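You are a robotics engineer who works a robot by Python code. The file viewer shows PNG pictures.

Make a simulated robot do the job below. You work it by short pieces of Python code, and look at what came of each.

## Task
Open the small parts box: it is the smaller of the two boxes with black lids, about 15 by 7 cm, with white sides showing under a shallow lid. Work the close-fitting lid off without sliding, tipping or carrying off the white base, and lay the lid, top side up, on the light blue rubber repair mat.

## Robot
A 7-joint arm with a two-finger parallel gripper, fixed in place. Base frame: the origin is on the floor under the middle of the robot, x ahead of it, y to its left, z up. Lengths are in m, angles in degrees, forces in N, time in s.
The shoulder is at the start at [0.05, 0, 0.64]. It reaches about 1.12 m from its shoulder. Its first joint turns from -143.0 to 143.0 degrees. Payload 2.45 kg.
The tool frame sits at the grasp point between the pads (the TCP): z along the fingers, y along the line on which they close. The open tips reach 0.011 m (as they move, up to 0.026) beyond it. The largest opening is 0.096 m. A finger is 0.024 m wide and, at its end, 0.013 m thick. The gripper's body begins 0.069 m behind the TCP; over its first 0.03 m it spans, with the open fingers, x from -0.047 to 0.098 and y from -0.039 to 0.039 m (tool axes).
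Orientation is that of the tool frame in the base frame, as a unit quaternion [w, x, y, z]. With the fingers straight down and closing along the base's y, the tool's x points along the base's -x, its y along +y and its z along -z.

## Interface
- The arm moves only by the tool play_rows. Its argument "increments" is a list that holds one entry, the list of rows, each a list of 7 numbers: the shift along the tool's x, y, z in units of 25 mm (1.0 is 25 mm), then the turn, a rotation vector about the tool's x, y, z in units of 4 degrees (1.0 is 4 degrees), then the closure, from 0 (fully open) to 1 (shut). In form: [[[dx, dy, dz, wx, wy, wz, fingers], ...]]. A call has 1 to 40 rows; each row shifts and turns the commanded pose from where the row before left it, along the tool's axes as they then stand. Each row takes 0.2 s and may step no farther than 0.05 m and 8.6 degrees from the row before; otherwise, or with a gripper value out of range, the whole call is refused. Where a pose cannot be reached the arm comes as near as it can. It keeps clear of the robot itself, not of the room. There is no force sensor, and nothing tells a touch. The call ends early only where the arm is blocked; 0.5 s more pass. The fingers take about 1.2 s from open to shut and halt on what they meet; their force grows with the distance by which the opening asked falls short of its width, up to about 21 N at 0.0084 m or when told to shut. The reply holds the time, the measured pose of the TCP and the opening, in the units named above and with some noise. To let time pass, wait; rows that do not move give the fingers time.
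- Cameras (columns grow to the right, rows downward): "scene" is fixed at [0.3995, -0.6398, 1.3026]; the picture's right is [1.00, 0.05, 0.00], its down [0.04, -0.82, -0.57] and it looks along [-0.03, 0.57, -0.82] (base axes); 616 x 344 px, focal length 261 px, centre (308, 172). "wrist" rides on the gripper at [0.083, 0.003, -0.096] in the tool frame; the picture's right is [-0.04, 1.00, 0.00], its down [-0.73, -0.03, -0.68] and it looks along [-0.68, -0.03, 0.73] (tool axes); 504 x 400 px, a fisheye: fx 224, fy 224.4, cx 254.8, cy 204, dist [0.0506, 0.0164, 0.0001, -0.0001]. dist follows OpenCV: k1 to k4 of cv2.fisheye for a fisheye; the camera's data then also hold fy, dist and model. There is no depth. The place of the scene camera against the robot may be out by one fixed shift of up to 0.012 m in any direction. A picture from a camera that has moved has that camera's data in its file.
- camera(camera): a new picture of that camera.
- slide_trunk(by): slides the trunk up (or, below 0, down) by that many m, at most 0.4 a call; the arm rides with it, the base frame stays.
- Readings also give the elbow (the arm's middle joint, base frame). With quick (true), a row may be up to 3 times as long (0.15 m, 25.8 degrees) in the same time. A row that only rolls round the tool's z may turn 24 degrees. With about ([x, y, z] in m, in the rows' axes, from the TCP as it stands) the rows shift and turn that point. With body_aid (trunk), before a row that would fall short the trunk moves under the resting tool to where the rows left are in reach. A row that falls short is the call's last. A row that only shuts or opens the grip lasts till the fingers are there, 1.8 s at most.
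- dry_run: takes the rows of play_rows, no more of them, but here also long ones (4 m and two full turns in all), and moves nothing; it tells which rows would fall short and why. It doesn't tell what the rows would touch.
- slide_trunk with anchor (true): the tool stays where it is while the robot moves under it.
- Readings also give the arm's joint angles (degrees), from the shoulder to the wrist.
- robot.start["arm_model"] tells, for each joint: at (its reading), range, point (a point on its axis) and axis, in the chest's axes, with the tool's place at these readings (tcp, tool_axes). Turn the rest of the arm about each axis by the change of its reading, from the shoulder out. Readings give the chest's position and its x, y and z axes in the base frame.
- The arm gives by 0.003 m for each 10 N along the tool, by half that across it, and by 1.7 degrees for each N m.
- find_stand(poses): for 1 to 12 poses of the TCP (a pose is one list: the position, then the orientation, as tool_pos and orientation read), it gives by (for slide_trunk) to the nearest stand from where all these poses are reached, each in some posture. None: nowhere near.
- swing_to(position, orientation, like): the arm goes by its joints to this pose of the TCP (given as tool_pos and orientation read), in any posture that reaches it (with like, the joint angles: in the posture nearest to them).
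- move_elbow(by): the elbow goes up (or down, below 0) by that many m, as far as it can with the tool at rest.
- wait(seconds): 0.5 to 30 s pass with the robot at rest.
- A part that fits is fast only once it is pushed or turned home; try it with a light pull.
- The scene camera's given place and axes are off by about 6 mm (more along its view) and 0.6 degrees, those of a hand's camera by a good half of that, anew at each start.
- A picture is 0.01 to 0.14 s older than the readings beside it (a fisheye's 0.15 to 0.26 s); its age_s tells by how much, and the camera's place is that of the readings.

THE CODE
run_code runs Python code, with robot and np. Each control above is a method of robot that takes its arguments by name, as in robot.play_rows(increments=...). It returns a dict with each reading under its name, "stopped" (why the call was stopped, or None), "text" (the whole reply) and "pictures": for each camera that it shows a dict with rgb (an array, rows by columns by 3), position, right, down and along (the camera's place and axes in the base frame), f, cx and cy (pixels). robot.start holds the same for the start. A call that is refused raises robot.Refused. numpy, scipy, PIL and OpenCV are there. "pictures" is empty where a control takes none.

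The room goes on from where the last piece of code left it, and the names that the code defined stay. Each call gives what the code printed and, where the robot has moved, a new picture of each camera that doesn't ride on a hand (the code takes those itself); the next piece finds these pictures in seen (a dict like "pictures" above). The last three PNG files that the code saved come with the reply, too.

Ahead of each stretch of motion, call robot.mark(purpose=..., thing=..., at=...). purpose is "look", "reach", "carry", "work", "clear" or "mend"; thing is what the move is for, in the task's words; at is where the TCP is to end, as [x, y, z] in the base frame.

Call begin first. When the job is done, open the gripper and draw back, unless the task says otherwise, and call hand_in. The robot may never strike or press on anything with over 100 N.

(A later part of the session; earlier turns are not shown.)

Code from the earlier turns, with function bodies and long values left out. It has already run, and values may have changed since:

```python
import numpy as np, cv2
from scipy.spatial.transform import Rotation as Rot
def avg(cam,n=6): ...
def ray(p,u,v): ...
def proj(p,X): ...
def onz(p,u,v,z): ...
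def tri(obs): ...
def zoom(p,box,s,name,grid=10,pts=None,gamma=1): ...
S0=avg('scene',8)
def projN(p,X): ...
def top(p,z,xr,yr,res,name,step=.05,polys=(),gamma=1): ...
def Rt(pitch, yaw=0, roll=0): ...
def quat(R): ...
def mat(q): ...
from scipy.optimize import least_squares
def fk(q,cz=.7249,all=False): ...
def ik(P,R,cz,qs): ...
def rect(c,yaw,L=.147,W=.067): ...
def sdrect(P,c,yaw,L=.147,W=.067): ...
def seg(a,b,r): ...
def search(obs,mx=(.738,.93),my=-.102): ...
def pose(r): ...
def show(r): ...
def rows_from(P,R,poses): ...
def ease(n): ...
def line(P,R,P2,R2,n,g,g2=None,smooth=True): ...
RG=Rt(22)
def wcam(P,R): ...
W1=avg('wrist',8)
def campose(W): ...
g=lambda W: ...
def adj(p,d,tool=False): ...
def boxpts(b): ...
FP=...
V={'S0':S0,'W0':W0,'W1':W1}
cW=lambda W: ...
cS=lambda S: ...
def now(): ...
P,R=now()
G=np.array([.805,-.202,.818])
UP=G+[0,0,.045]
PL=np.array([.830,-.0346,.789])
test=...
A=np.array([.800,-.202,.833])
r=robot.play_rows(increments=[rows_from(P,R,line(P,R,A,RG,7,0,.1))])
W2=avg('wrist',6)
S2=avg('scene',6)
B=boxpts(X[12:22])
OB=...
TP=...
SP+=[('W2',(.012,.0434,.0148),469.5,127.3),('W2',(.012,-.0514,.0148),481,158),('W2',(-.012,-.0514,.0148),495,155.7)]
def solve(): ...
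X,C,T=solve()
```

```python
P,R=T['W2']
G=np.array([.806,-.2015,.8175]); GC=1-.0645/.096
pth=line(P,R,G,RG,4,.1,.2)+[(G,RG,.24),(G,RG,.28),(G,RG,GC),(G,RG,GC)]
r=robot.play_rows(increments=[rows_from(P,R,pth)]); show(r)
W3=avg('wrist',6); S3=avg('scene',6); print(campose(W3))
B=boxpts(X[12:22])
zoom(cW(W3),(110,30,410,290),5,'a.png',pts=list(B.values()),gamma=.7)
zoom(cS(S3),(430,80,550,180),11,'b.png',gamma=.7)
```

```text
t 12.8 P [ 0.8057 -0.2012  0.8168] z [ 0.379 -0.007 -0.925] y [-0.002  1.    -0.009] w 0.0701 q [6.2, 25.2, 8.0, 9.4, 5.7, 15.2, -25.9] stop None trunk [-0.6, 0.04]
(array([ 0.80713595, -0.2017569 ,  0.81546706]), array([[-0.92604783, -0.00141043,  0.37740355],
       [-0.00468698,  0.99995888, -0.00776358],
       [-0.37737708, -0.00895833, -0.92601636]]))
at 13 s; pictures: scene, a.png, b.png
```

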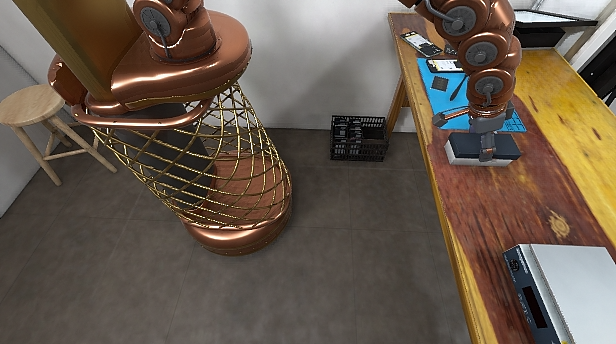

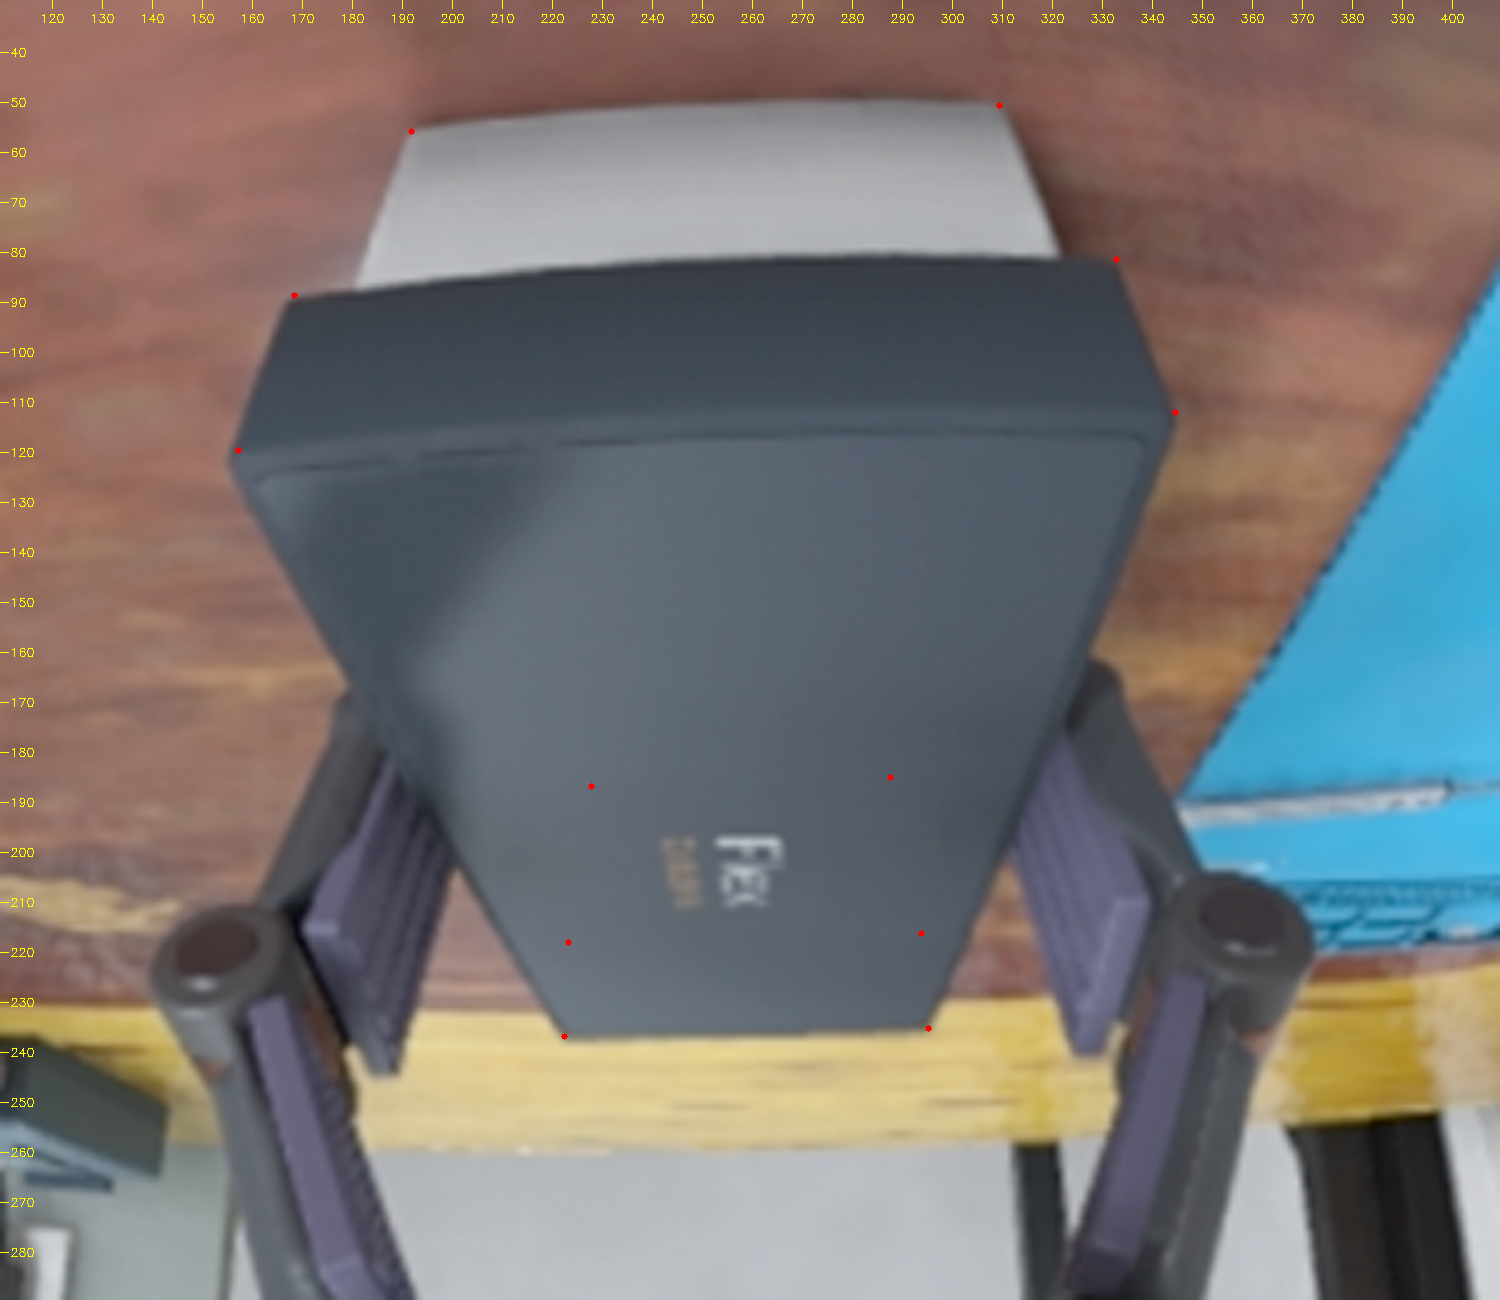

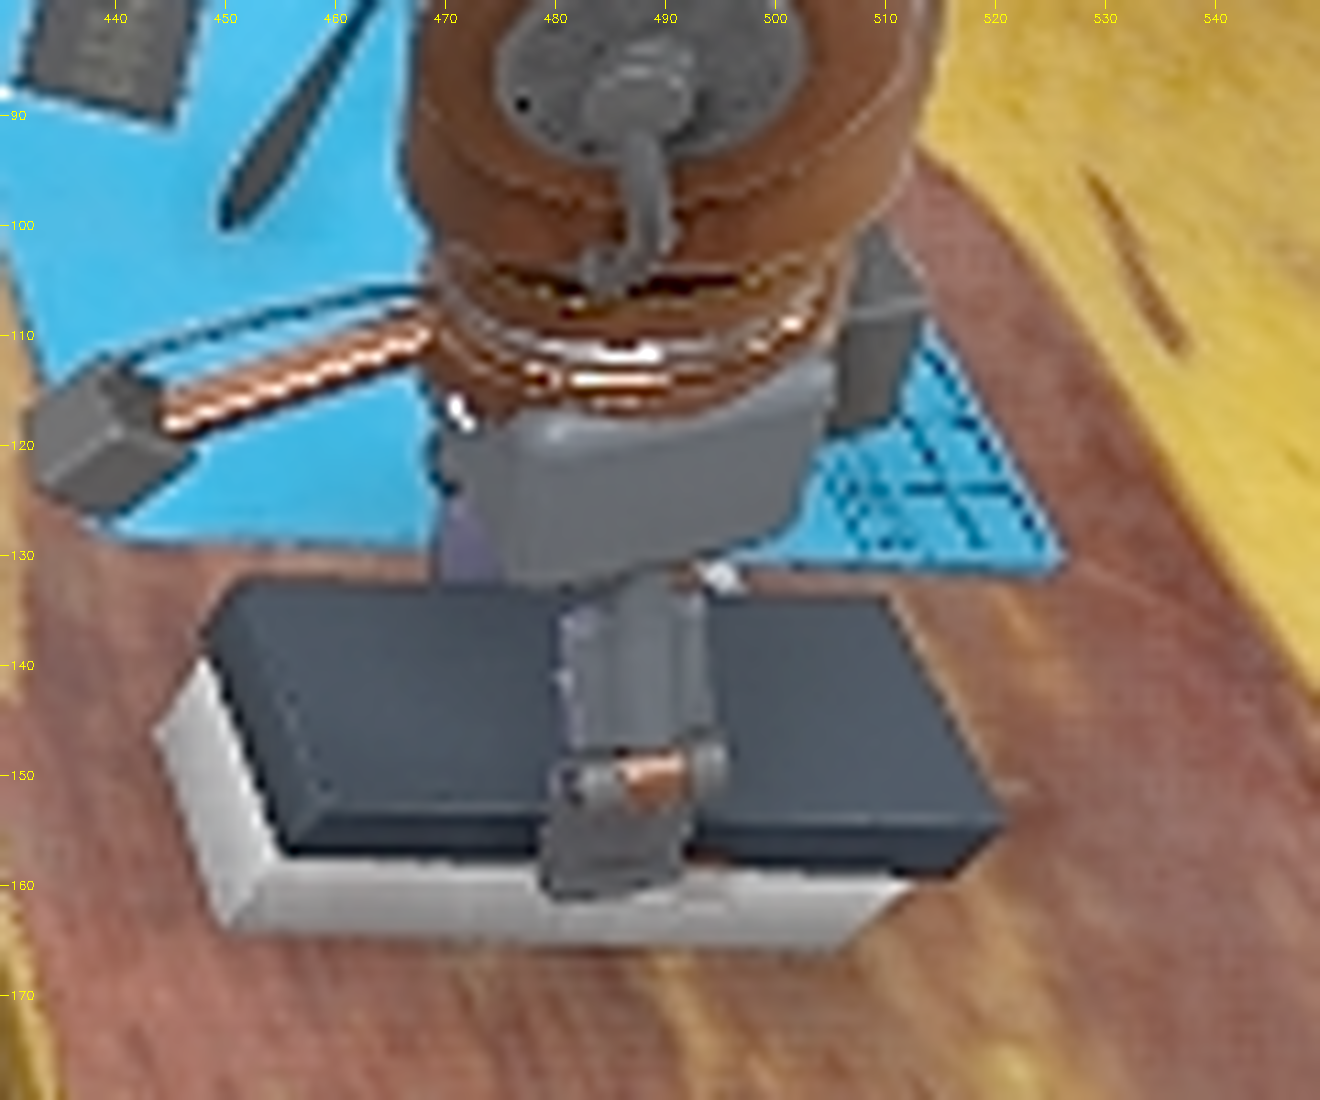

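```python
robot.mark(purpose='work',thing='lid of the small parts box',at=(G+[0,0,.035]).tolist())
P,R=G.copy(),RG.copy()
r=robot.play_rows(increments=[rows_from(P,R,line(P,R,P+[0,0,.005],R,6,GC,smooth=False))]); show(r)
CP=P+[0,0,.005]
W4=avg('wrist',6); S4=avg('scene',6); print(campose(W4))
zoom(cW(W4),(110,20,410,290),5,'a.png',pts=list(B.values()),gamma=.7)
zoom(cS(S4),(430,80,550,180),11,'b.png',gamma=.7)
```

```text
t 14.4 P [ 0.8051 -0.2006  0.8215] z [ 0.379 -0.007 -0.925] y [-0.002  1.    -0.009] w 0.0701 q [6.2, 25.0, 8.0, 9.6, 5.4, 15.2, -25.8] stop None trunk [-0.6, 0.04]
(array([ 0.80605595, -0.20156911,  0.8203858 ]), array([[-0.92596025, -0.00342859,  0.37760543],
       [-0.00616944,  0.99996267, -0.00604915],
       [-0.3775706 , -0.00793089, -0.92594684]]))
at 14 s; pictures: scene, a.png, b.png
```

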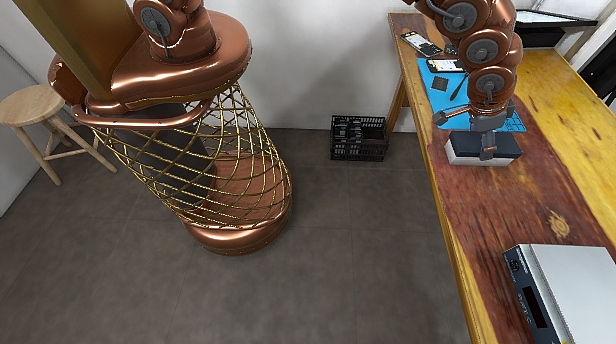

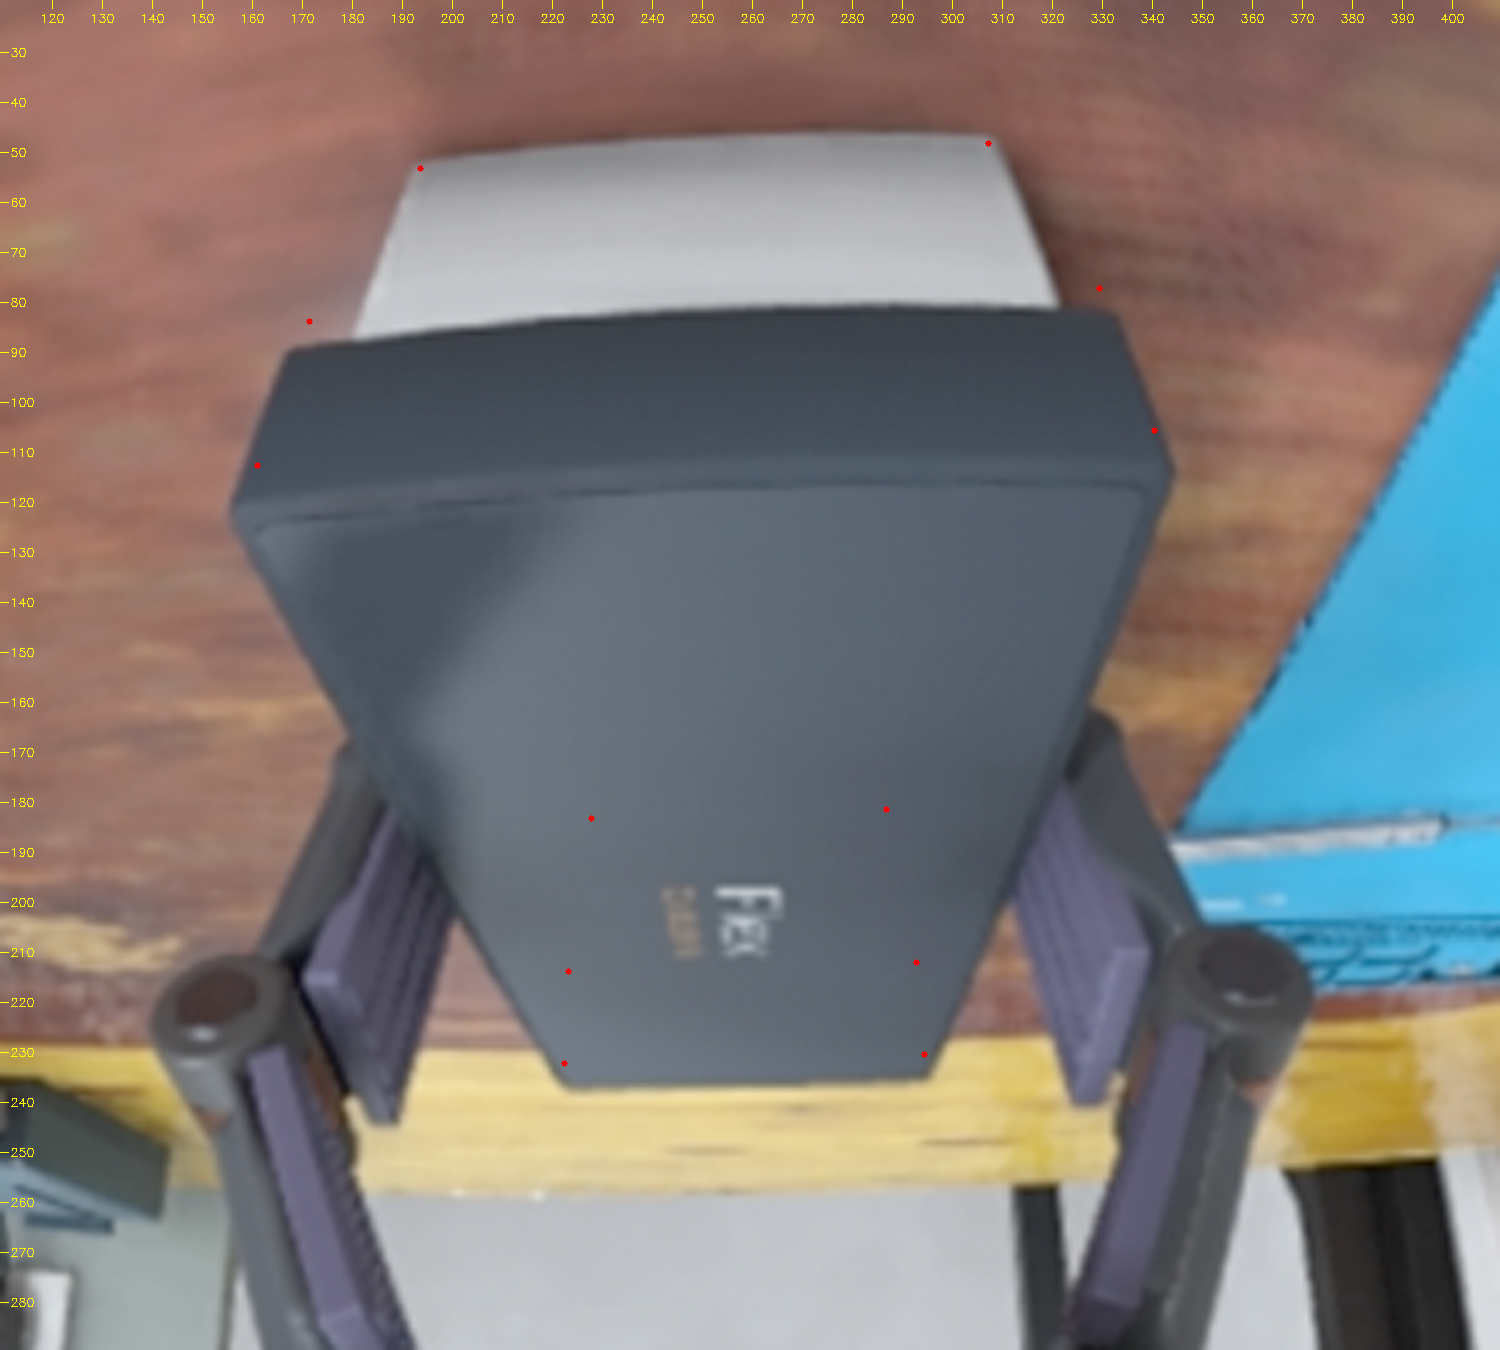

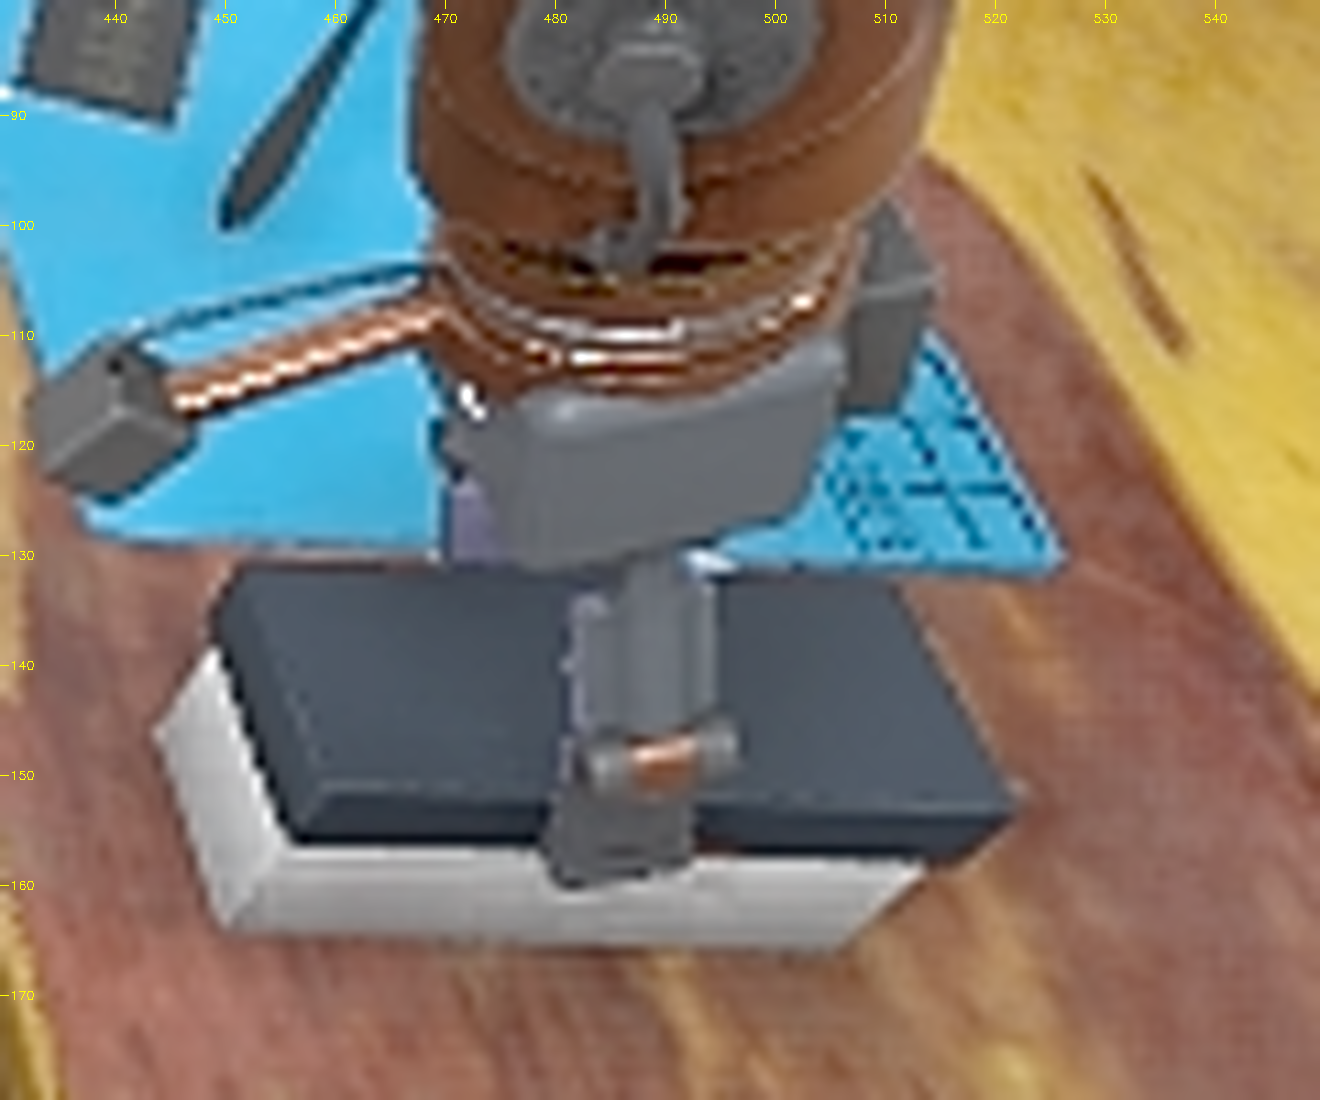

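```python
r=robot.play_rows(increments=[rows_from(CP,RG,line(CP,RG,CP+[0,0,.009],RG,10,GC,smooth=False))]); show(r)
CP=CP+[0,0,.009]
W5=avg('wrist',6); S5=avg('scene',6); print(campose(W5))
zoom(cW(W5),(110,20,410,290),5,'a.png',pts=list(B.values()),gamma=.7)
zoom(cS(S5),(430,80,550,180),11,'b.png',gamma=.7)
```

```text
t 16.7 P [ 0.8059 -0.2009  0.8284] z [ 0.379 -0.007 -0.925] y [-0.002  1.    -0.009] w 0.0701 q [6.2, 24.7, 8.0, 9.5, 5.1, 15.5, -25.5] stop None trunk [-0.6, 0.04]
(array([ 0.80640656, -0.20220836,  0.82999508]), array([[-0.92560714, -0.00241873,  0.37847798],
       [-0.00541124,  0.99996194, -0.00684332],
       [-0.37844702, -0.00838226, -0.925585  ]]))
at 17 s; pictures: scene, a.png, b.png
```

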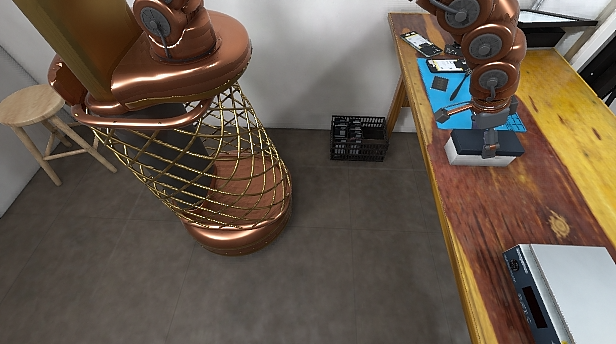

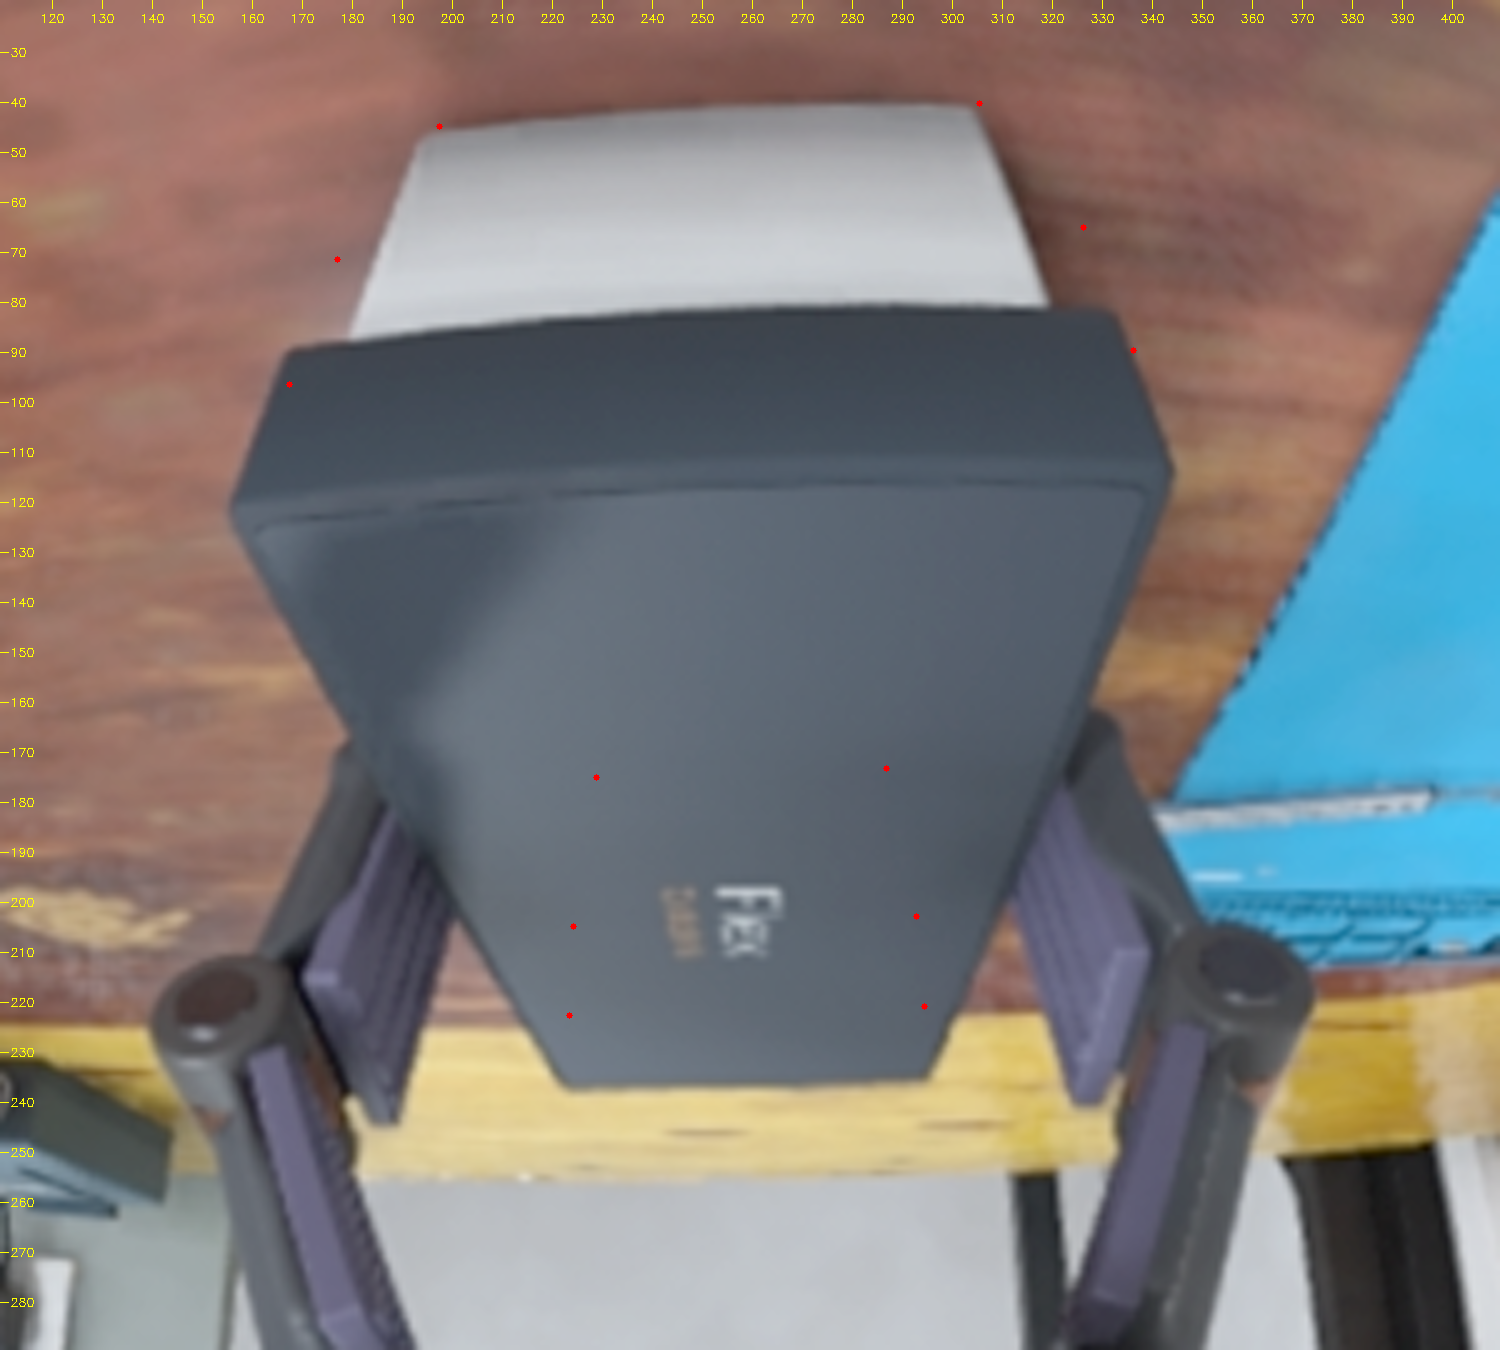

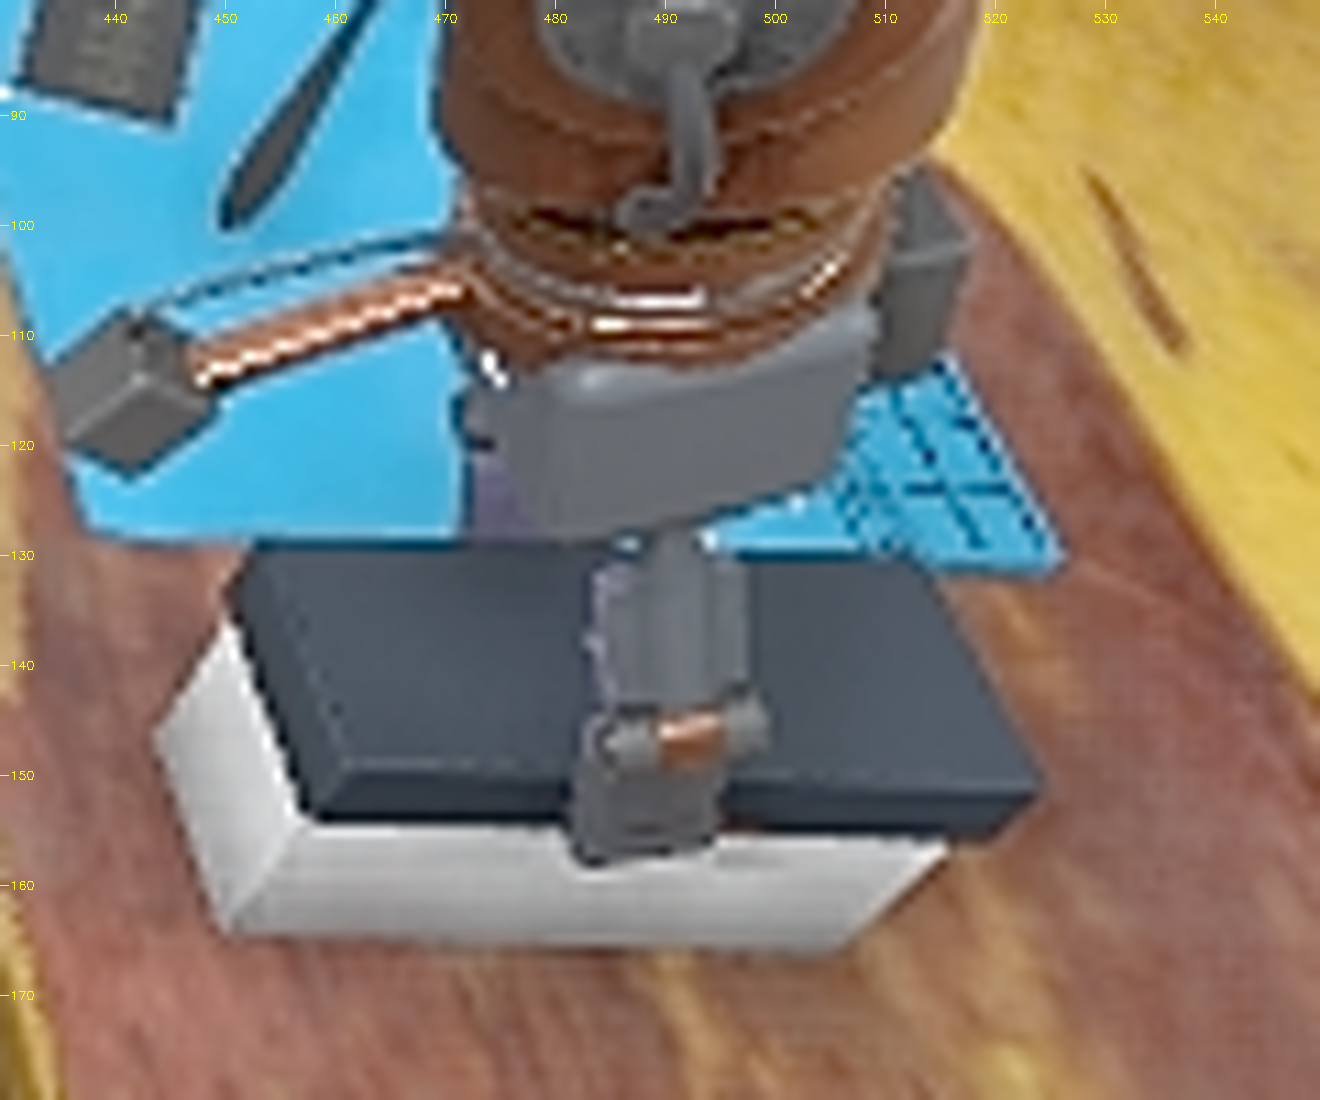

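```python
dz=np.cumsum([.001]*5+[.0015,.002,.003,.005,.007,.006,.003])
r=robot.play_rows(increments=[rows_from(CP,RG,[(CP+[0,0,d],RG,GC) for d in dz])]); show(r)
CP=CP+[0,0,dz[-1]]
W6=avg('wrist',6); S6=avg('scene',6); print(campose(W6),CP)
zoom(cW(W6),(0,0,504,300),3,'a.png',pts=list(B.values()),gamma=.7,grid=20)
zoom(cS(S6),(430,80,550,180),11,'b.png',gamma=.7)
```

```text
t 19.5 P [ 0.8056 -0.2017  0.8626] z [ 0.379 -0.007 -0.925] y [-0.002  1.    -0.009] w 0.0701 q [6.4, 23.8, 7.9, 9.4, 3.8, 16.5, -24.4] stop None trunk [-0.6, 0.04]
(array([ 0.80659636, -0.20157438,  0.86248709]), array([[-9.25641334e-01, -9.76655822e-04,  3.78400802e-01],
       [-4.09355463e-03,  9.99963998e-01, -7.43270811e-03],
       [-3.78379920e-01, -8.42902620e-03, -9.25612007e-01]])) [ 0.806  -0.2015  0.864 ]
at 20 s; pictures: scene, a.png, b.png
```

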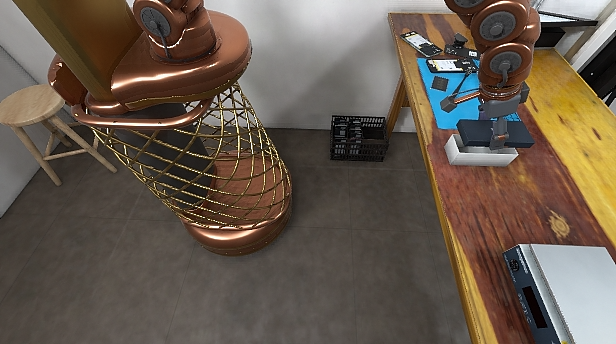

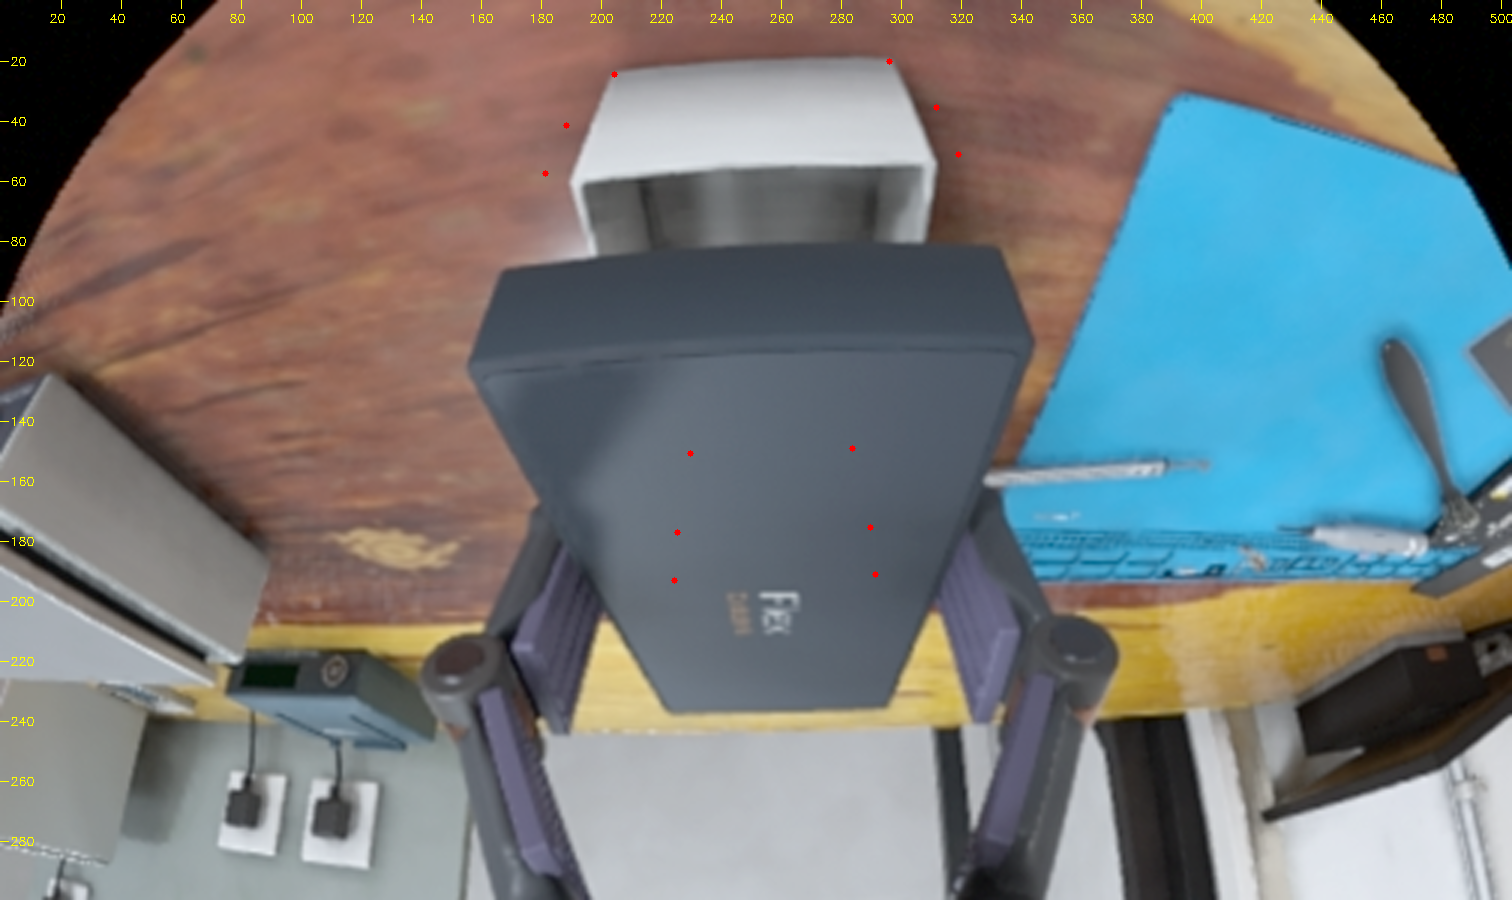

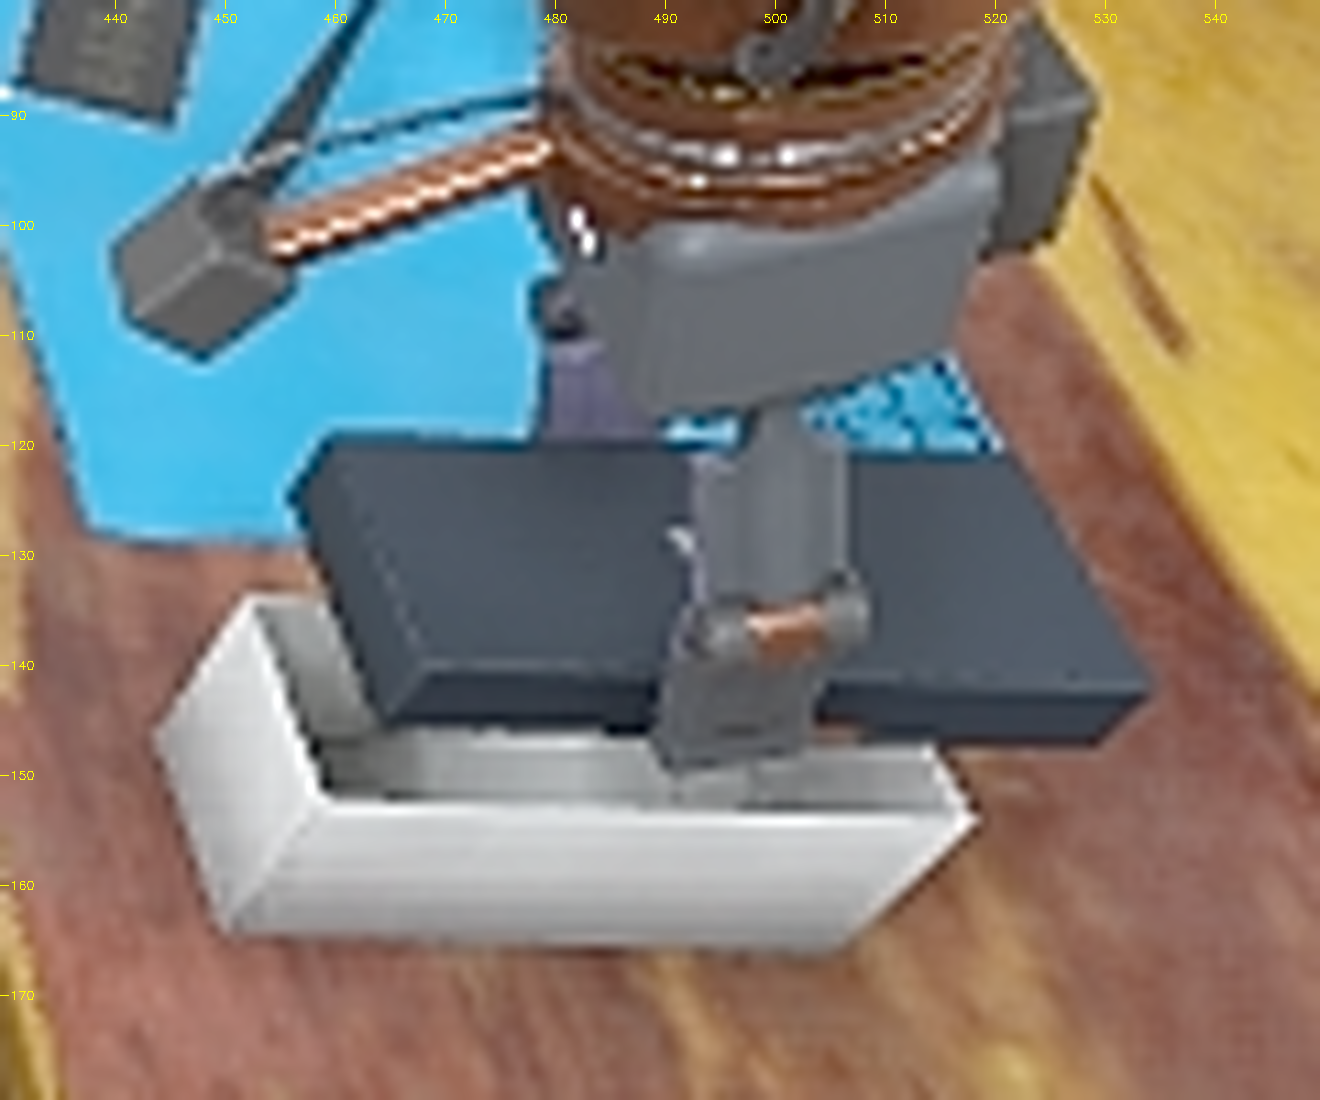

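```python
obs=np.vstack([seg((.817,.016),(.826,.030),.004),seg((.826,.030),(.845,.058),.006),seg((.845,.058),(.9,.14),.004),seg((.893,-.024),(.895,-.04),.0025),seg((.896,-.044),(.911,-.15),.0045),seg((.938,.05),(.945,.08),.003),seg((.945,.08),(.952,.16),.009)])
for yaw in (40,45,50,55,60):
    best=(-9,)
    for x in np.arange(.81,.87,.0005):
        for y in np.arange(-.04,.01,.001):
            rr=rect((x,y),yaw,.148,.07); m=min(rr[:,0].min()-.751,.94-rr[:,0].max(),rr[:,1].min()+.106)
            c=(sdrect(obs[:,:2],(x,y),yaw,.148,.07)-obs[:,2]).min()
            s=min(c,m-.002)-.002*y
            if s>best[0]: best=(s,x,y,c,m)
    print(yaw,np.round(best,4))
LC=np.array([.8415,-.021]); YAW=50
top(cW(W6),.761,(.72,1.0),(-.18,.12),.0003,'a.png',step=.02,polys=[rect(LC,YAW,.148,.07)]);
top(C['W1'],.761,(.72,1.0),(-.18,.12),.0003,'b.png',step=.02,polys=[rect(LC,YAW,.148,.07)]);
```

```text
40 [ 0.0015  0.8395 -0.018   0.0015  0.0093]
45 [ 0.0028  0.836  -0.024   0.0027  0.0049]
50 [ 0.0037  0.8585 -0.001   0.0037  0.0071]
55 [ 0.0037  0.849  -0.015   0.0037  0.0103]
60 [ 0.002   0.856  -0.009   0.002   0.0154]
at 20 s; pictures: a.png, b.png
```

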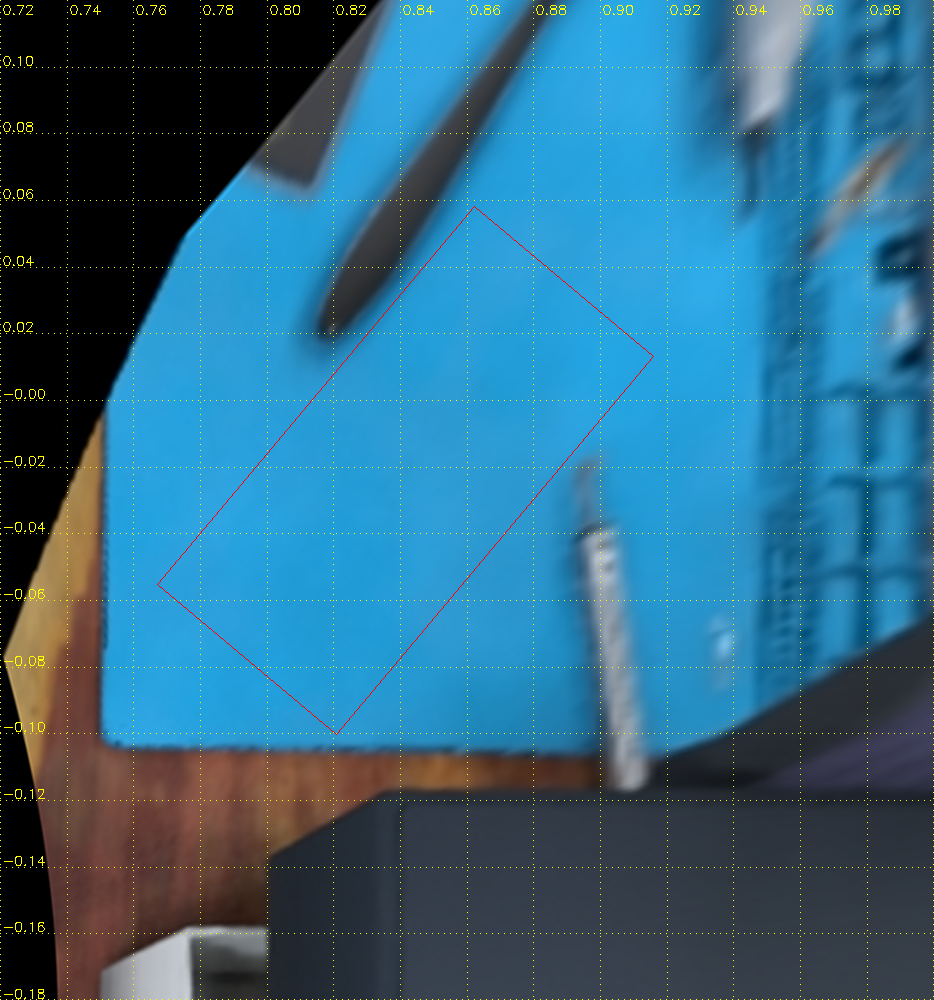

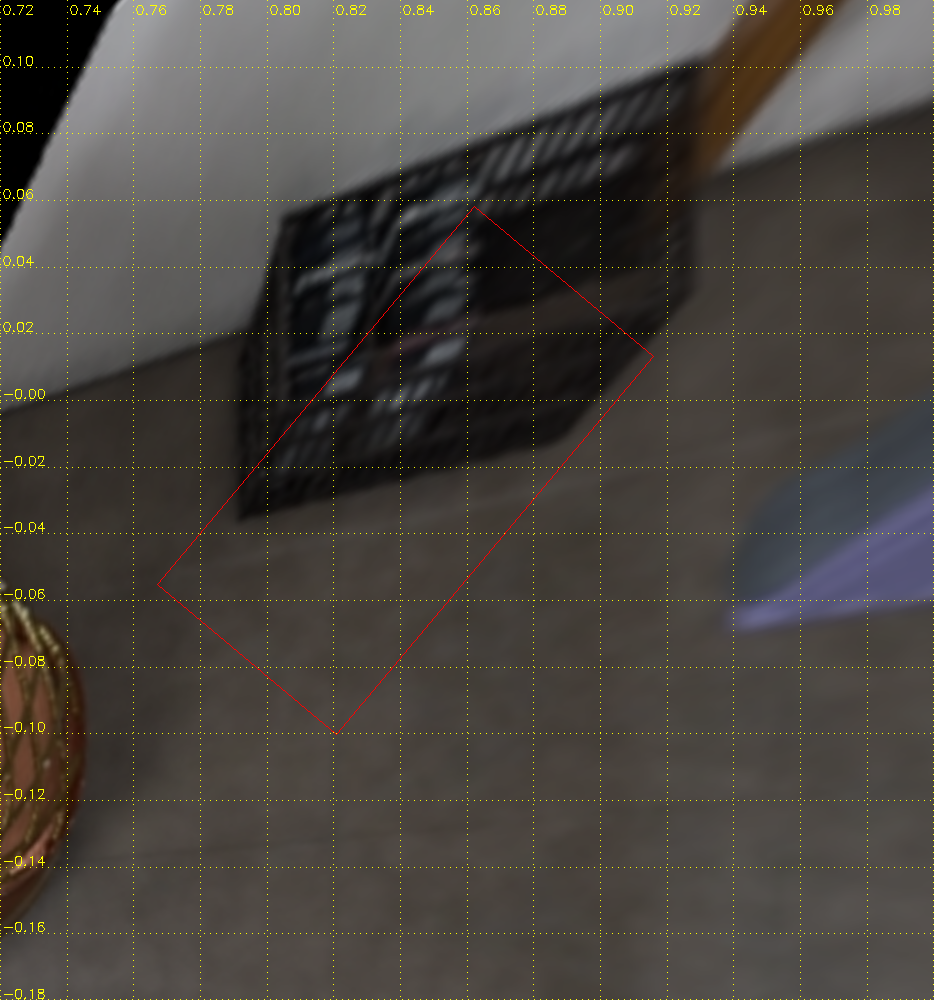

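```python
P3,R3=campose(W3); P3=np.array([.8065,-.2016,.8158])
lidT=np.array([R3.T@(B[k]-P3) for k in B if k[0] in 'TM']); lidK=[k for k in B if k[0] in 'TM']
cT=R3.T@(np.array([X[12],X[13],X[15]+X[16]-X[17]])-P3)   # lid's bottom centre in the tool frame
Rz=lambda a:Rot.from_euler('z',a,degrees=True).as_matrix()
P,R=campose(W6)
RP=Rz(YAW)@R3
PLACE=np.r_[LC,.760]-RP@cT; print(PLACE)
HOV=PLACE+[0,0,.016]
n=16; t=np.arange(1,n+1)/n; sm=lambda u:(lambda v:v*v*(3-2*v))(np.clip(u,0,1))
rv=Rot.from_matrix(RP@R.T).as_rotvec(); pth=[]
for u in t:
    a=sm(u/.85); b=sm((u-.42)/.58)
    Pp=P+(HOV-P)*np.array([a,a,b]); Rr=Rot.from_rotvec(rv*a).as_matrix()@R; pth.append((Pp,Rr,GC))
    L=Pp+lidT@Rr.T; cam=Pp+np.array([[.1,s*.03,z] for s in(-1,1) for z in(-.075,-.12)])@Rr.T
    print(Pp.round(3),'lid ymin %.3f zmin %.3f'%(L[:,1].min(),L[:,2].min()),'cam ymin %.3f zmin %.3f'%(cam[:,1].min(),cam[:,2].min()))
rw=rows_from(P,R,pth); d=robot.dry_run(increments=[rows_from(P,R,pth+[(PLACE,RP,GC)])]); print(d['text'])
```

```text
[ 0.83123846 -0.03337261  0.78518155]
[ 0.807 -0.199  0.862] lid ymin -0.234 zmin 0.837 cam ymin -0.230 zmin 0.894
[ 0.808 -0.192  0.862] lid ymin -0.229 zmin 0.837 cam ymin -0.228 zmin 0.894
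[ 0.81  -0.181  0.862] lid ymin -0.221 zmin 0.837 cam ymin -0.225 zmin 0.894
[ 0.812 -0.166  0.862] lid ymin -0.211 zmin 0.837 cam ymin -0.220 zmin 0.894
[ 0.814 -0.15   0.862] lid ymin -0.198 zmin 0.837 cam ymin -0.215 zmin 0.894
[ 0.817 -0.132  0.862] lid ymin -0.185 zmin 0.837 cam ymin -0.208 zmin 0.894
[ 0.819 -0.114  0.862] lid ymin -0.170 zmin 0.837 cam ymin -0.201 zmin 0.894
[ 0.822 -0.095  0.859] lid ymin -0.155 zmin 0.834 cam ymin -0.193 zmin 0.891
[ 0.825 -0.078  0.853] lid ymin -0.140 zmin 0.828 cam ymin -0.184 zmin 0.885
[ 0.827 -0.062  0.845] lid ymin -0.126 zmin 0.820 cam ymin -0.176 zmin 0.876
[ 0.829 -0.049  0.835] lid ymin -0.115 zmin 0.810 cam ymin -0.168 zmin 0.867
[ 0.83  -0.04   0.826] lid ymin -0.106 zmin 0.800 cam ymin -0.162 zmin 0.857
[ 0.831 -0.034  0.816] lid ymin -0.101 zmin 0.791 cam ymin -0.159 zmin 0.848
[ 0.831 -0.033  0.808] lid ymin -0.100 zmin 0.783 cam ymin -0.158 zmin 0.840
[ 0.831 -0.033  0.803] lid ymin -0.100 zmin 0.778 cam ymin -0.158 zmin 0.835
[ 0.831 -0.033  0.801] lid ymin -0.100 zmin 0.776 cam ymin -0.158 zmin 0.833
every row is in reach
at 20 s; pictures: scene
```

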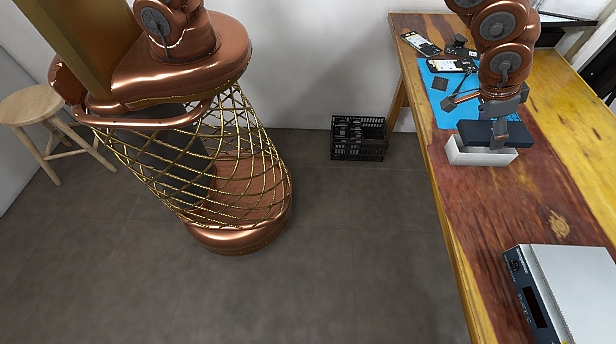

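```python
robot.mark(purpose='carry',thing='lid to the light blue repair mat',at=PLACE.round(4).tolist())
r=robot.play_rows(increments=[rw]); show(r)
W7=avg('wrist',6); S7=avg('scene',6); P7,R7=campose(W7); print(P7,HOV,np.degrees(Rot.from_matrix(R7@RP.T).as_rotvec()))
L=P7+lidT@R7.T; print(dict(zip(lidK,L.round(4).tolist())))
foot=[L[lidK.index(k)][:2] for k in('Mnr','Mfr','Mfl','Mnl')]
zoom(cW(W7),(0,0,504,300),3,'a.png',pts=[np.r_[f,.76] for f in foot],gamma=.7,grid=20)
top(cW(W7),.761,(.72,1.0),(-.18,.12),.0003,'b.png',step=.02,polys=[foot]);
zoom(cS(S7),(410,50,550,180),9,'c.png',gamma=.7,pts=[np.r_[f,.76] for f in foot])
```

```text
t 23.0 P [ 0.8297 -0.0311  0.8011] z [ 0.25   0.286 -0.925] y [-0.766  0.643 -0.008] w 0.0701 q [7.8, 28.5, 1.1, 4.6, 20.8, 21.8, -66.9] stop None trunk [-0.6, 0.04]
[ 0.83031492 -0.03221852  0.79992135] [ 0.83123846 -0.03337261  0.80118155] [ 0.13260333 -0.12046695 -0.21232899]
{'Tnr': [0.8191, -0.0985, 0.7936], 'Mnr': [0.8192, -0.0984, 0.7746], 'Tnl': [0.7667, -0.0541, 0.7936], 'Mnl': [0.7667, -0.054, 0.7746], 'Tfr': [0.9146, 0.0143, 0.7941], 'Mfr': [0.9147, 0.0144, 0.775], 'Tfl': [0.8621, 0.0587, 0.7941], 'Mfl': [0.8622, 0.0588, 0.775]}
at 23 s; pictures: scene, a.png, b.png, c.png
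```

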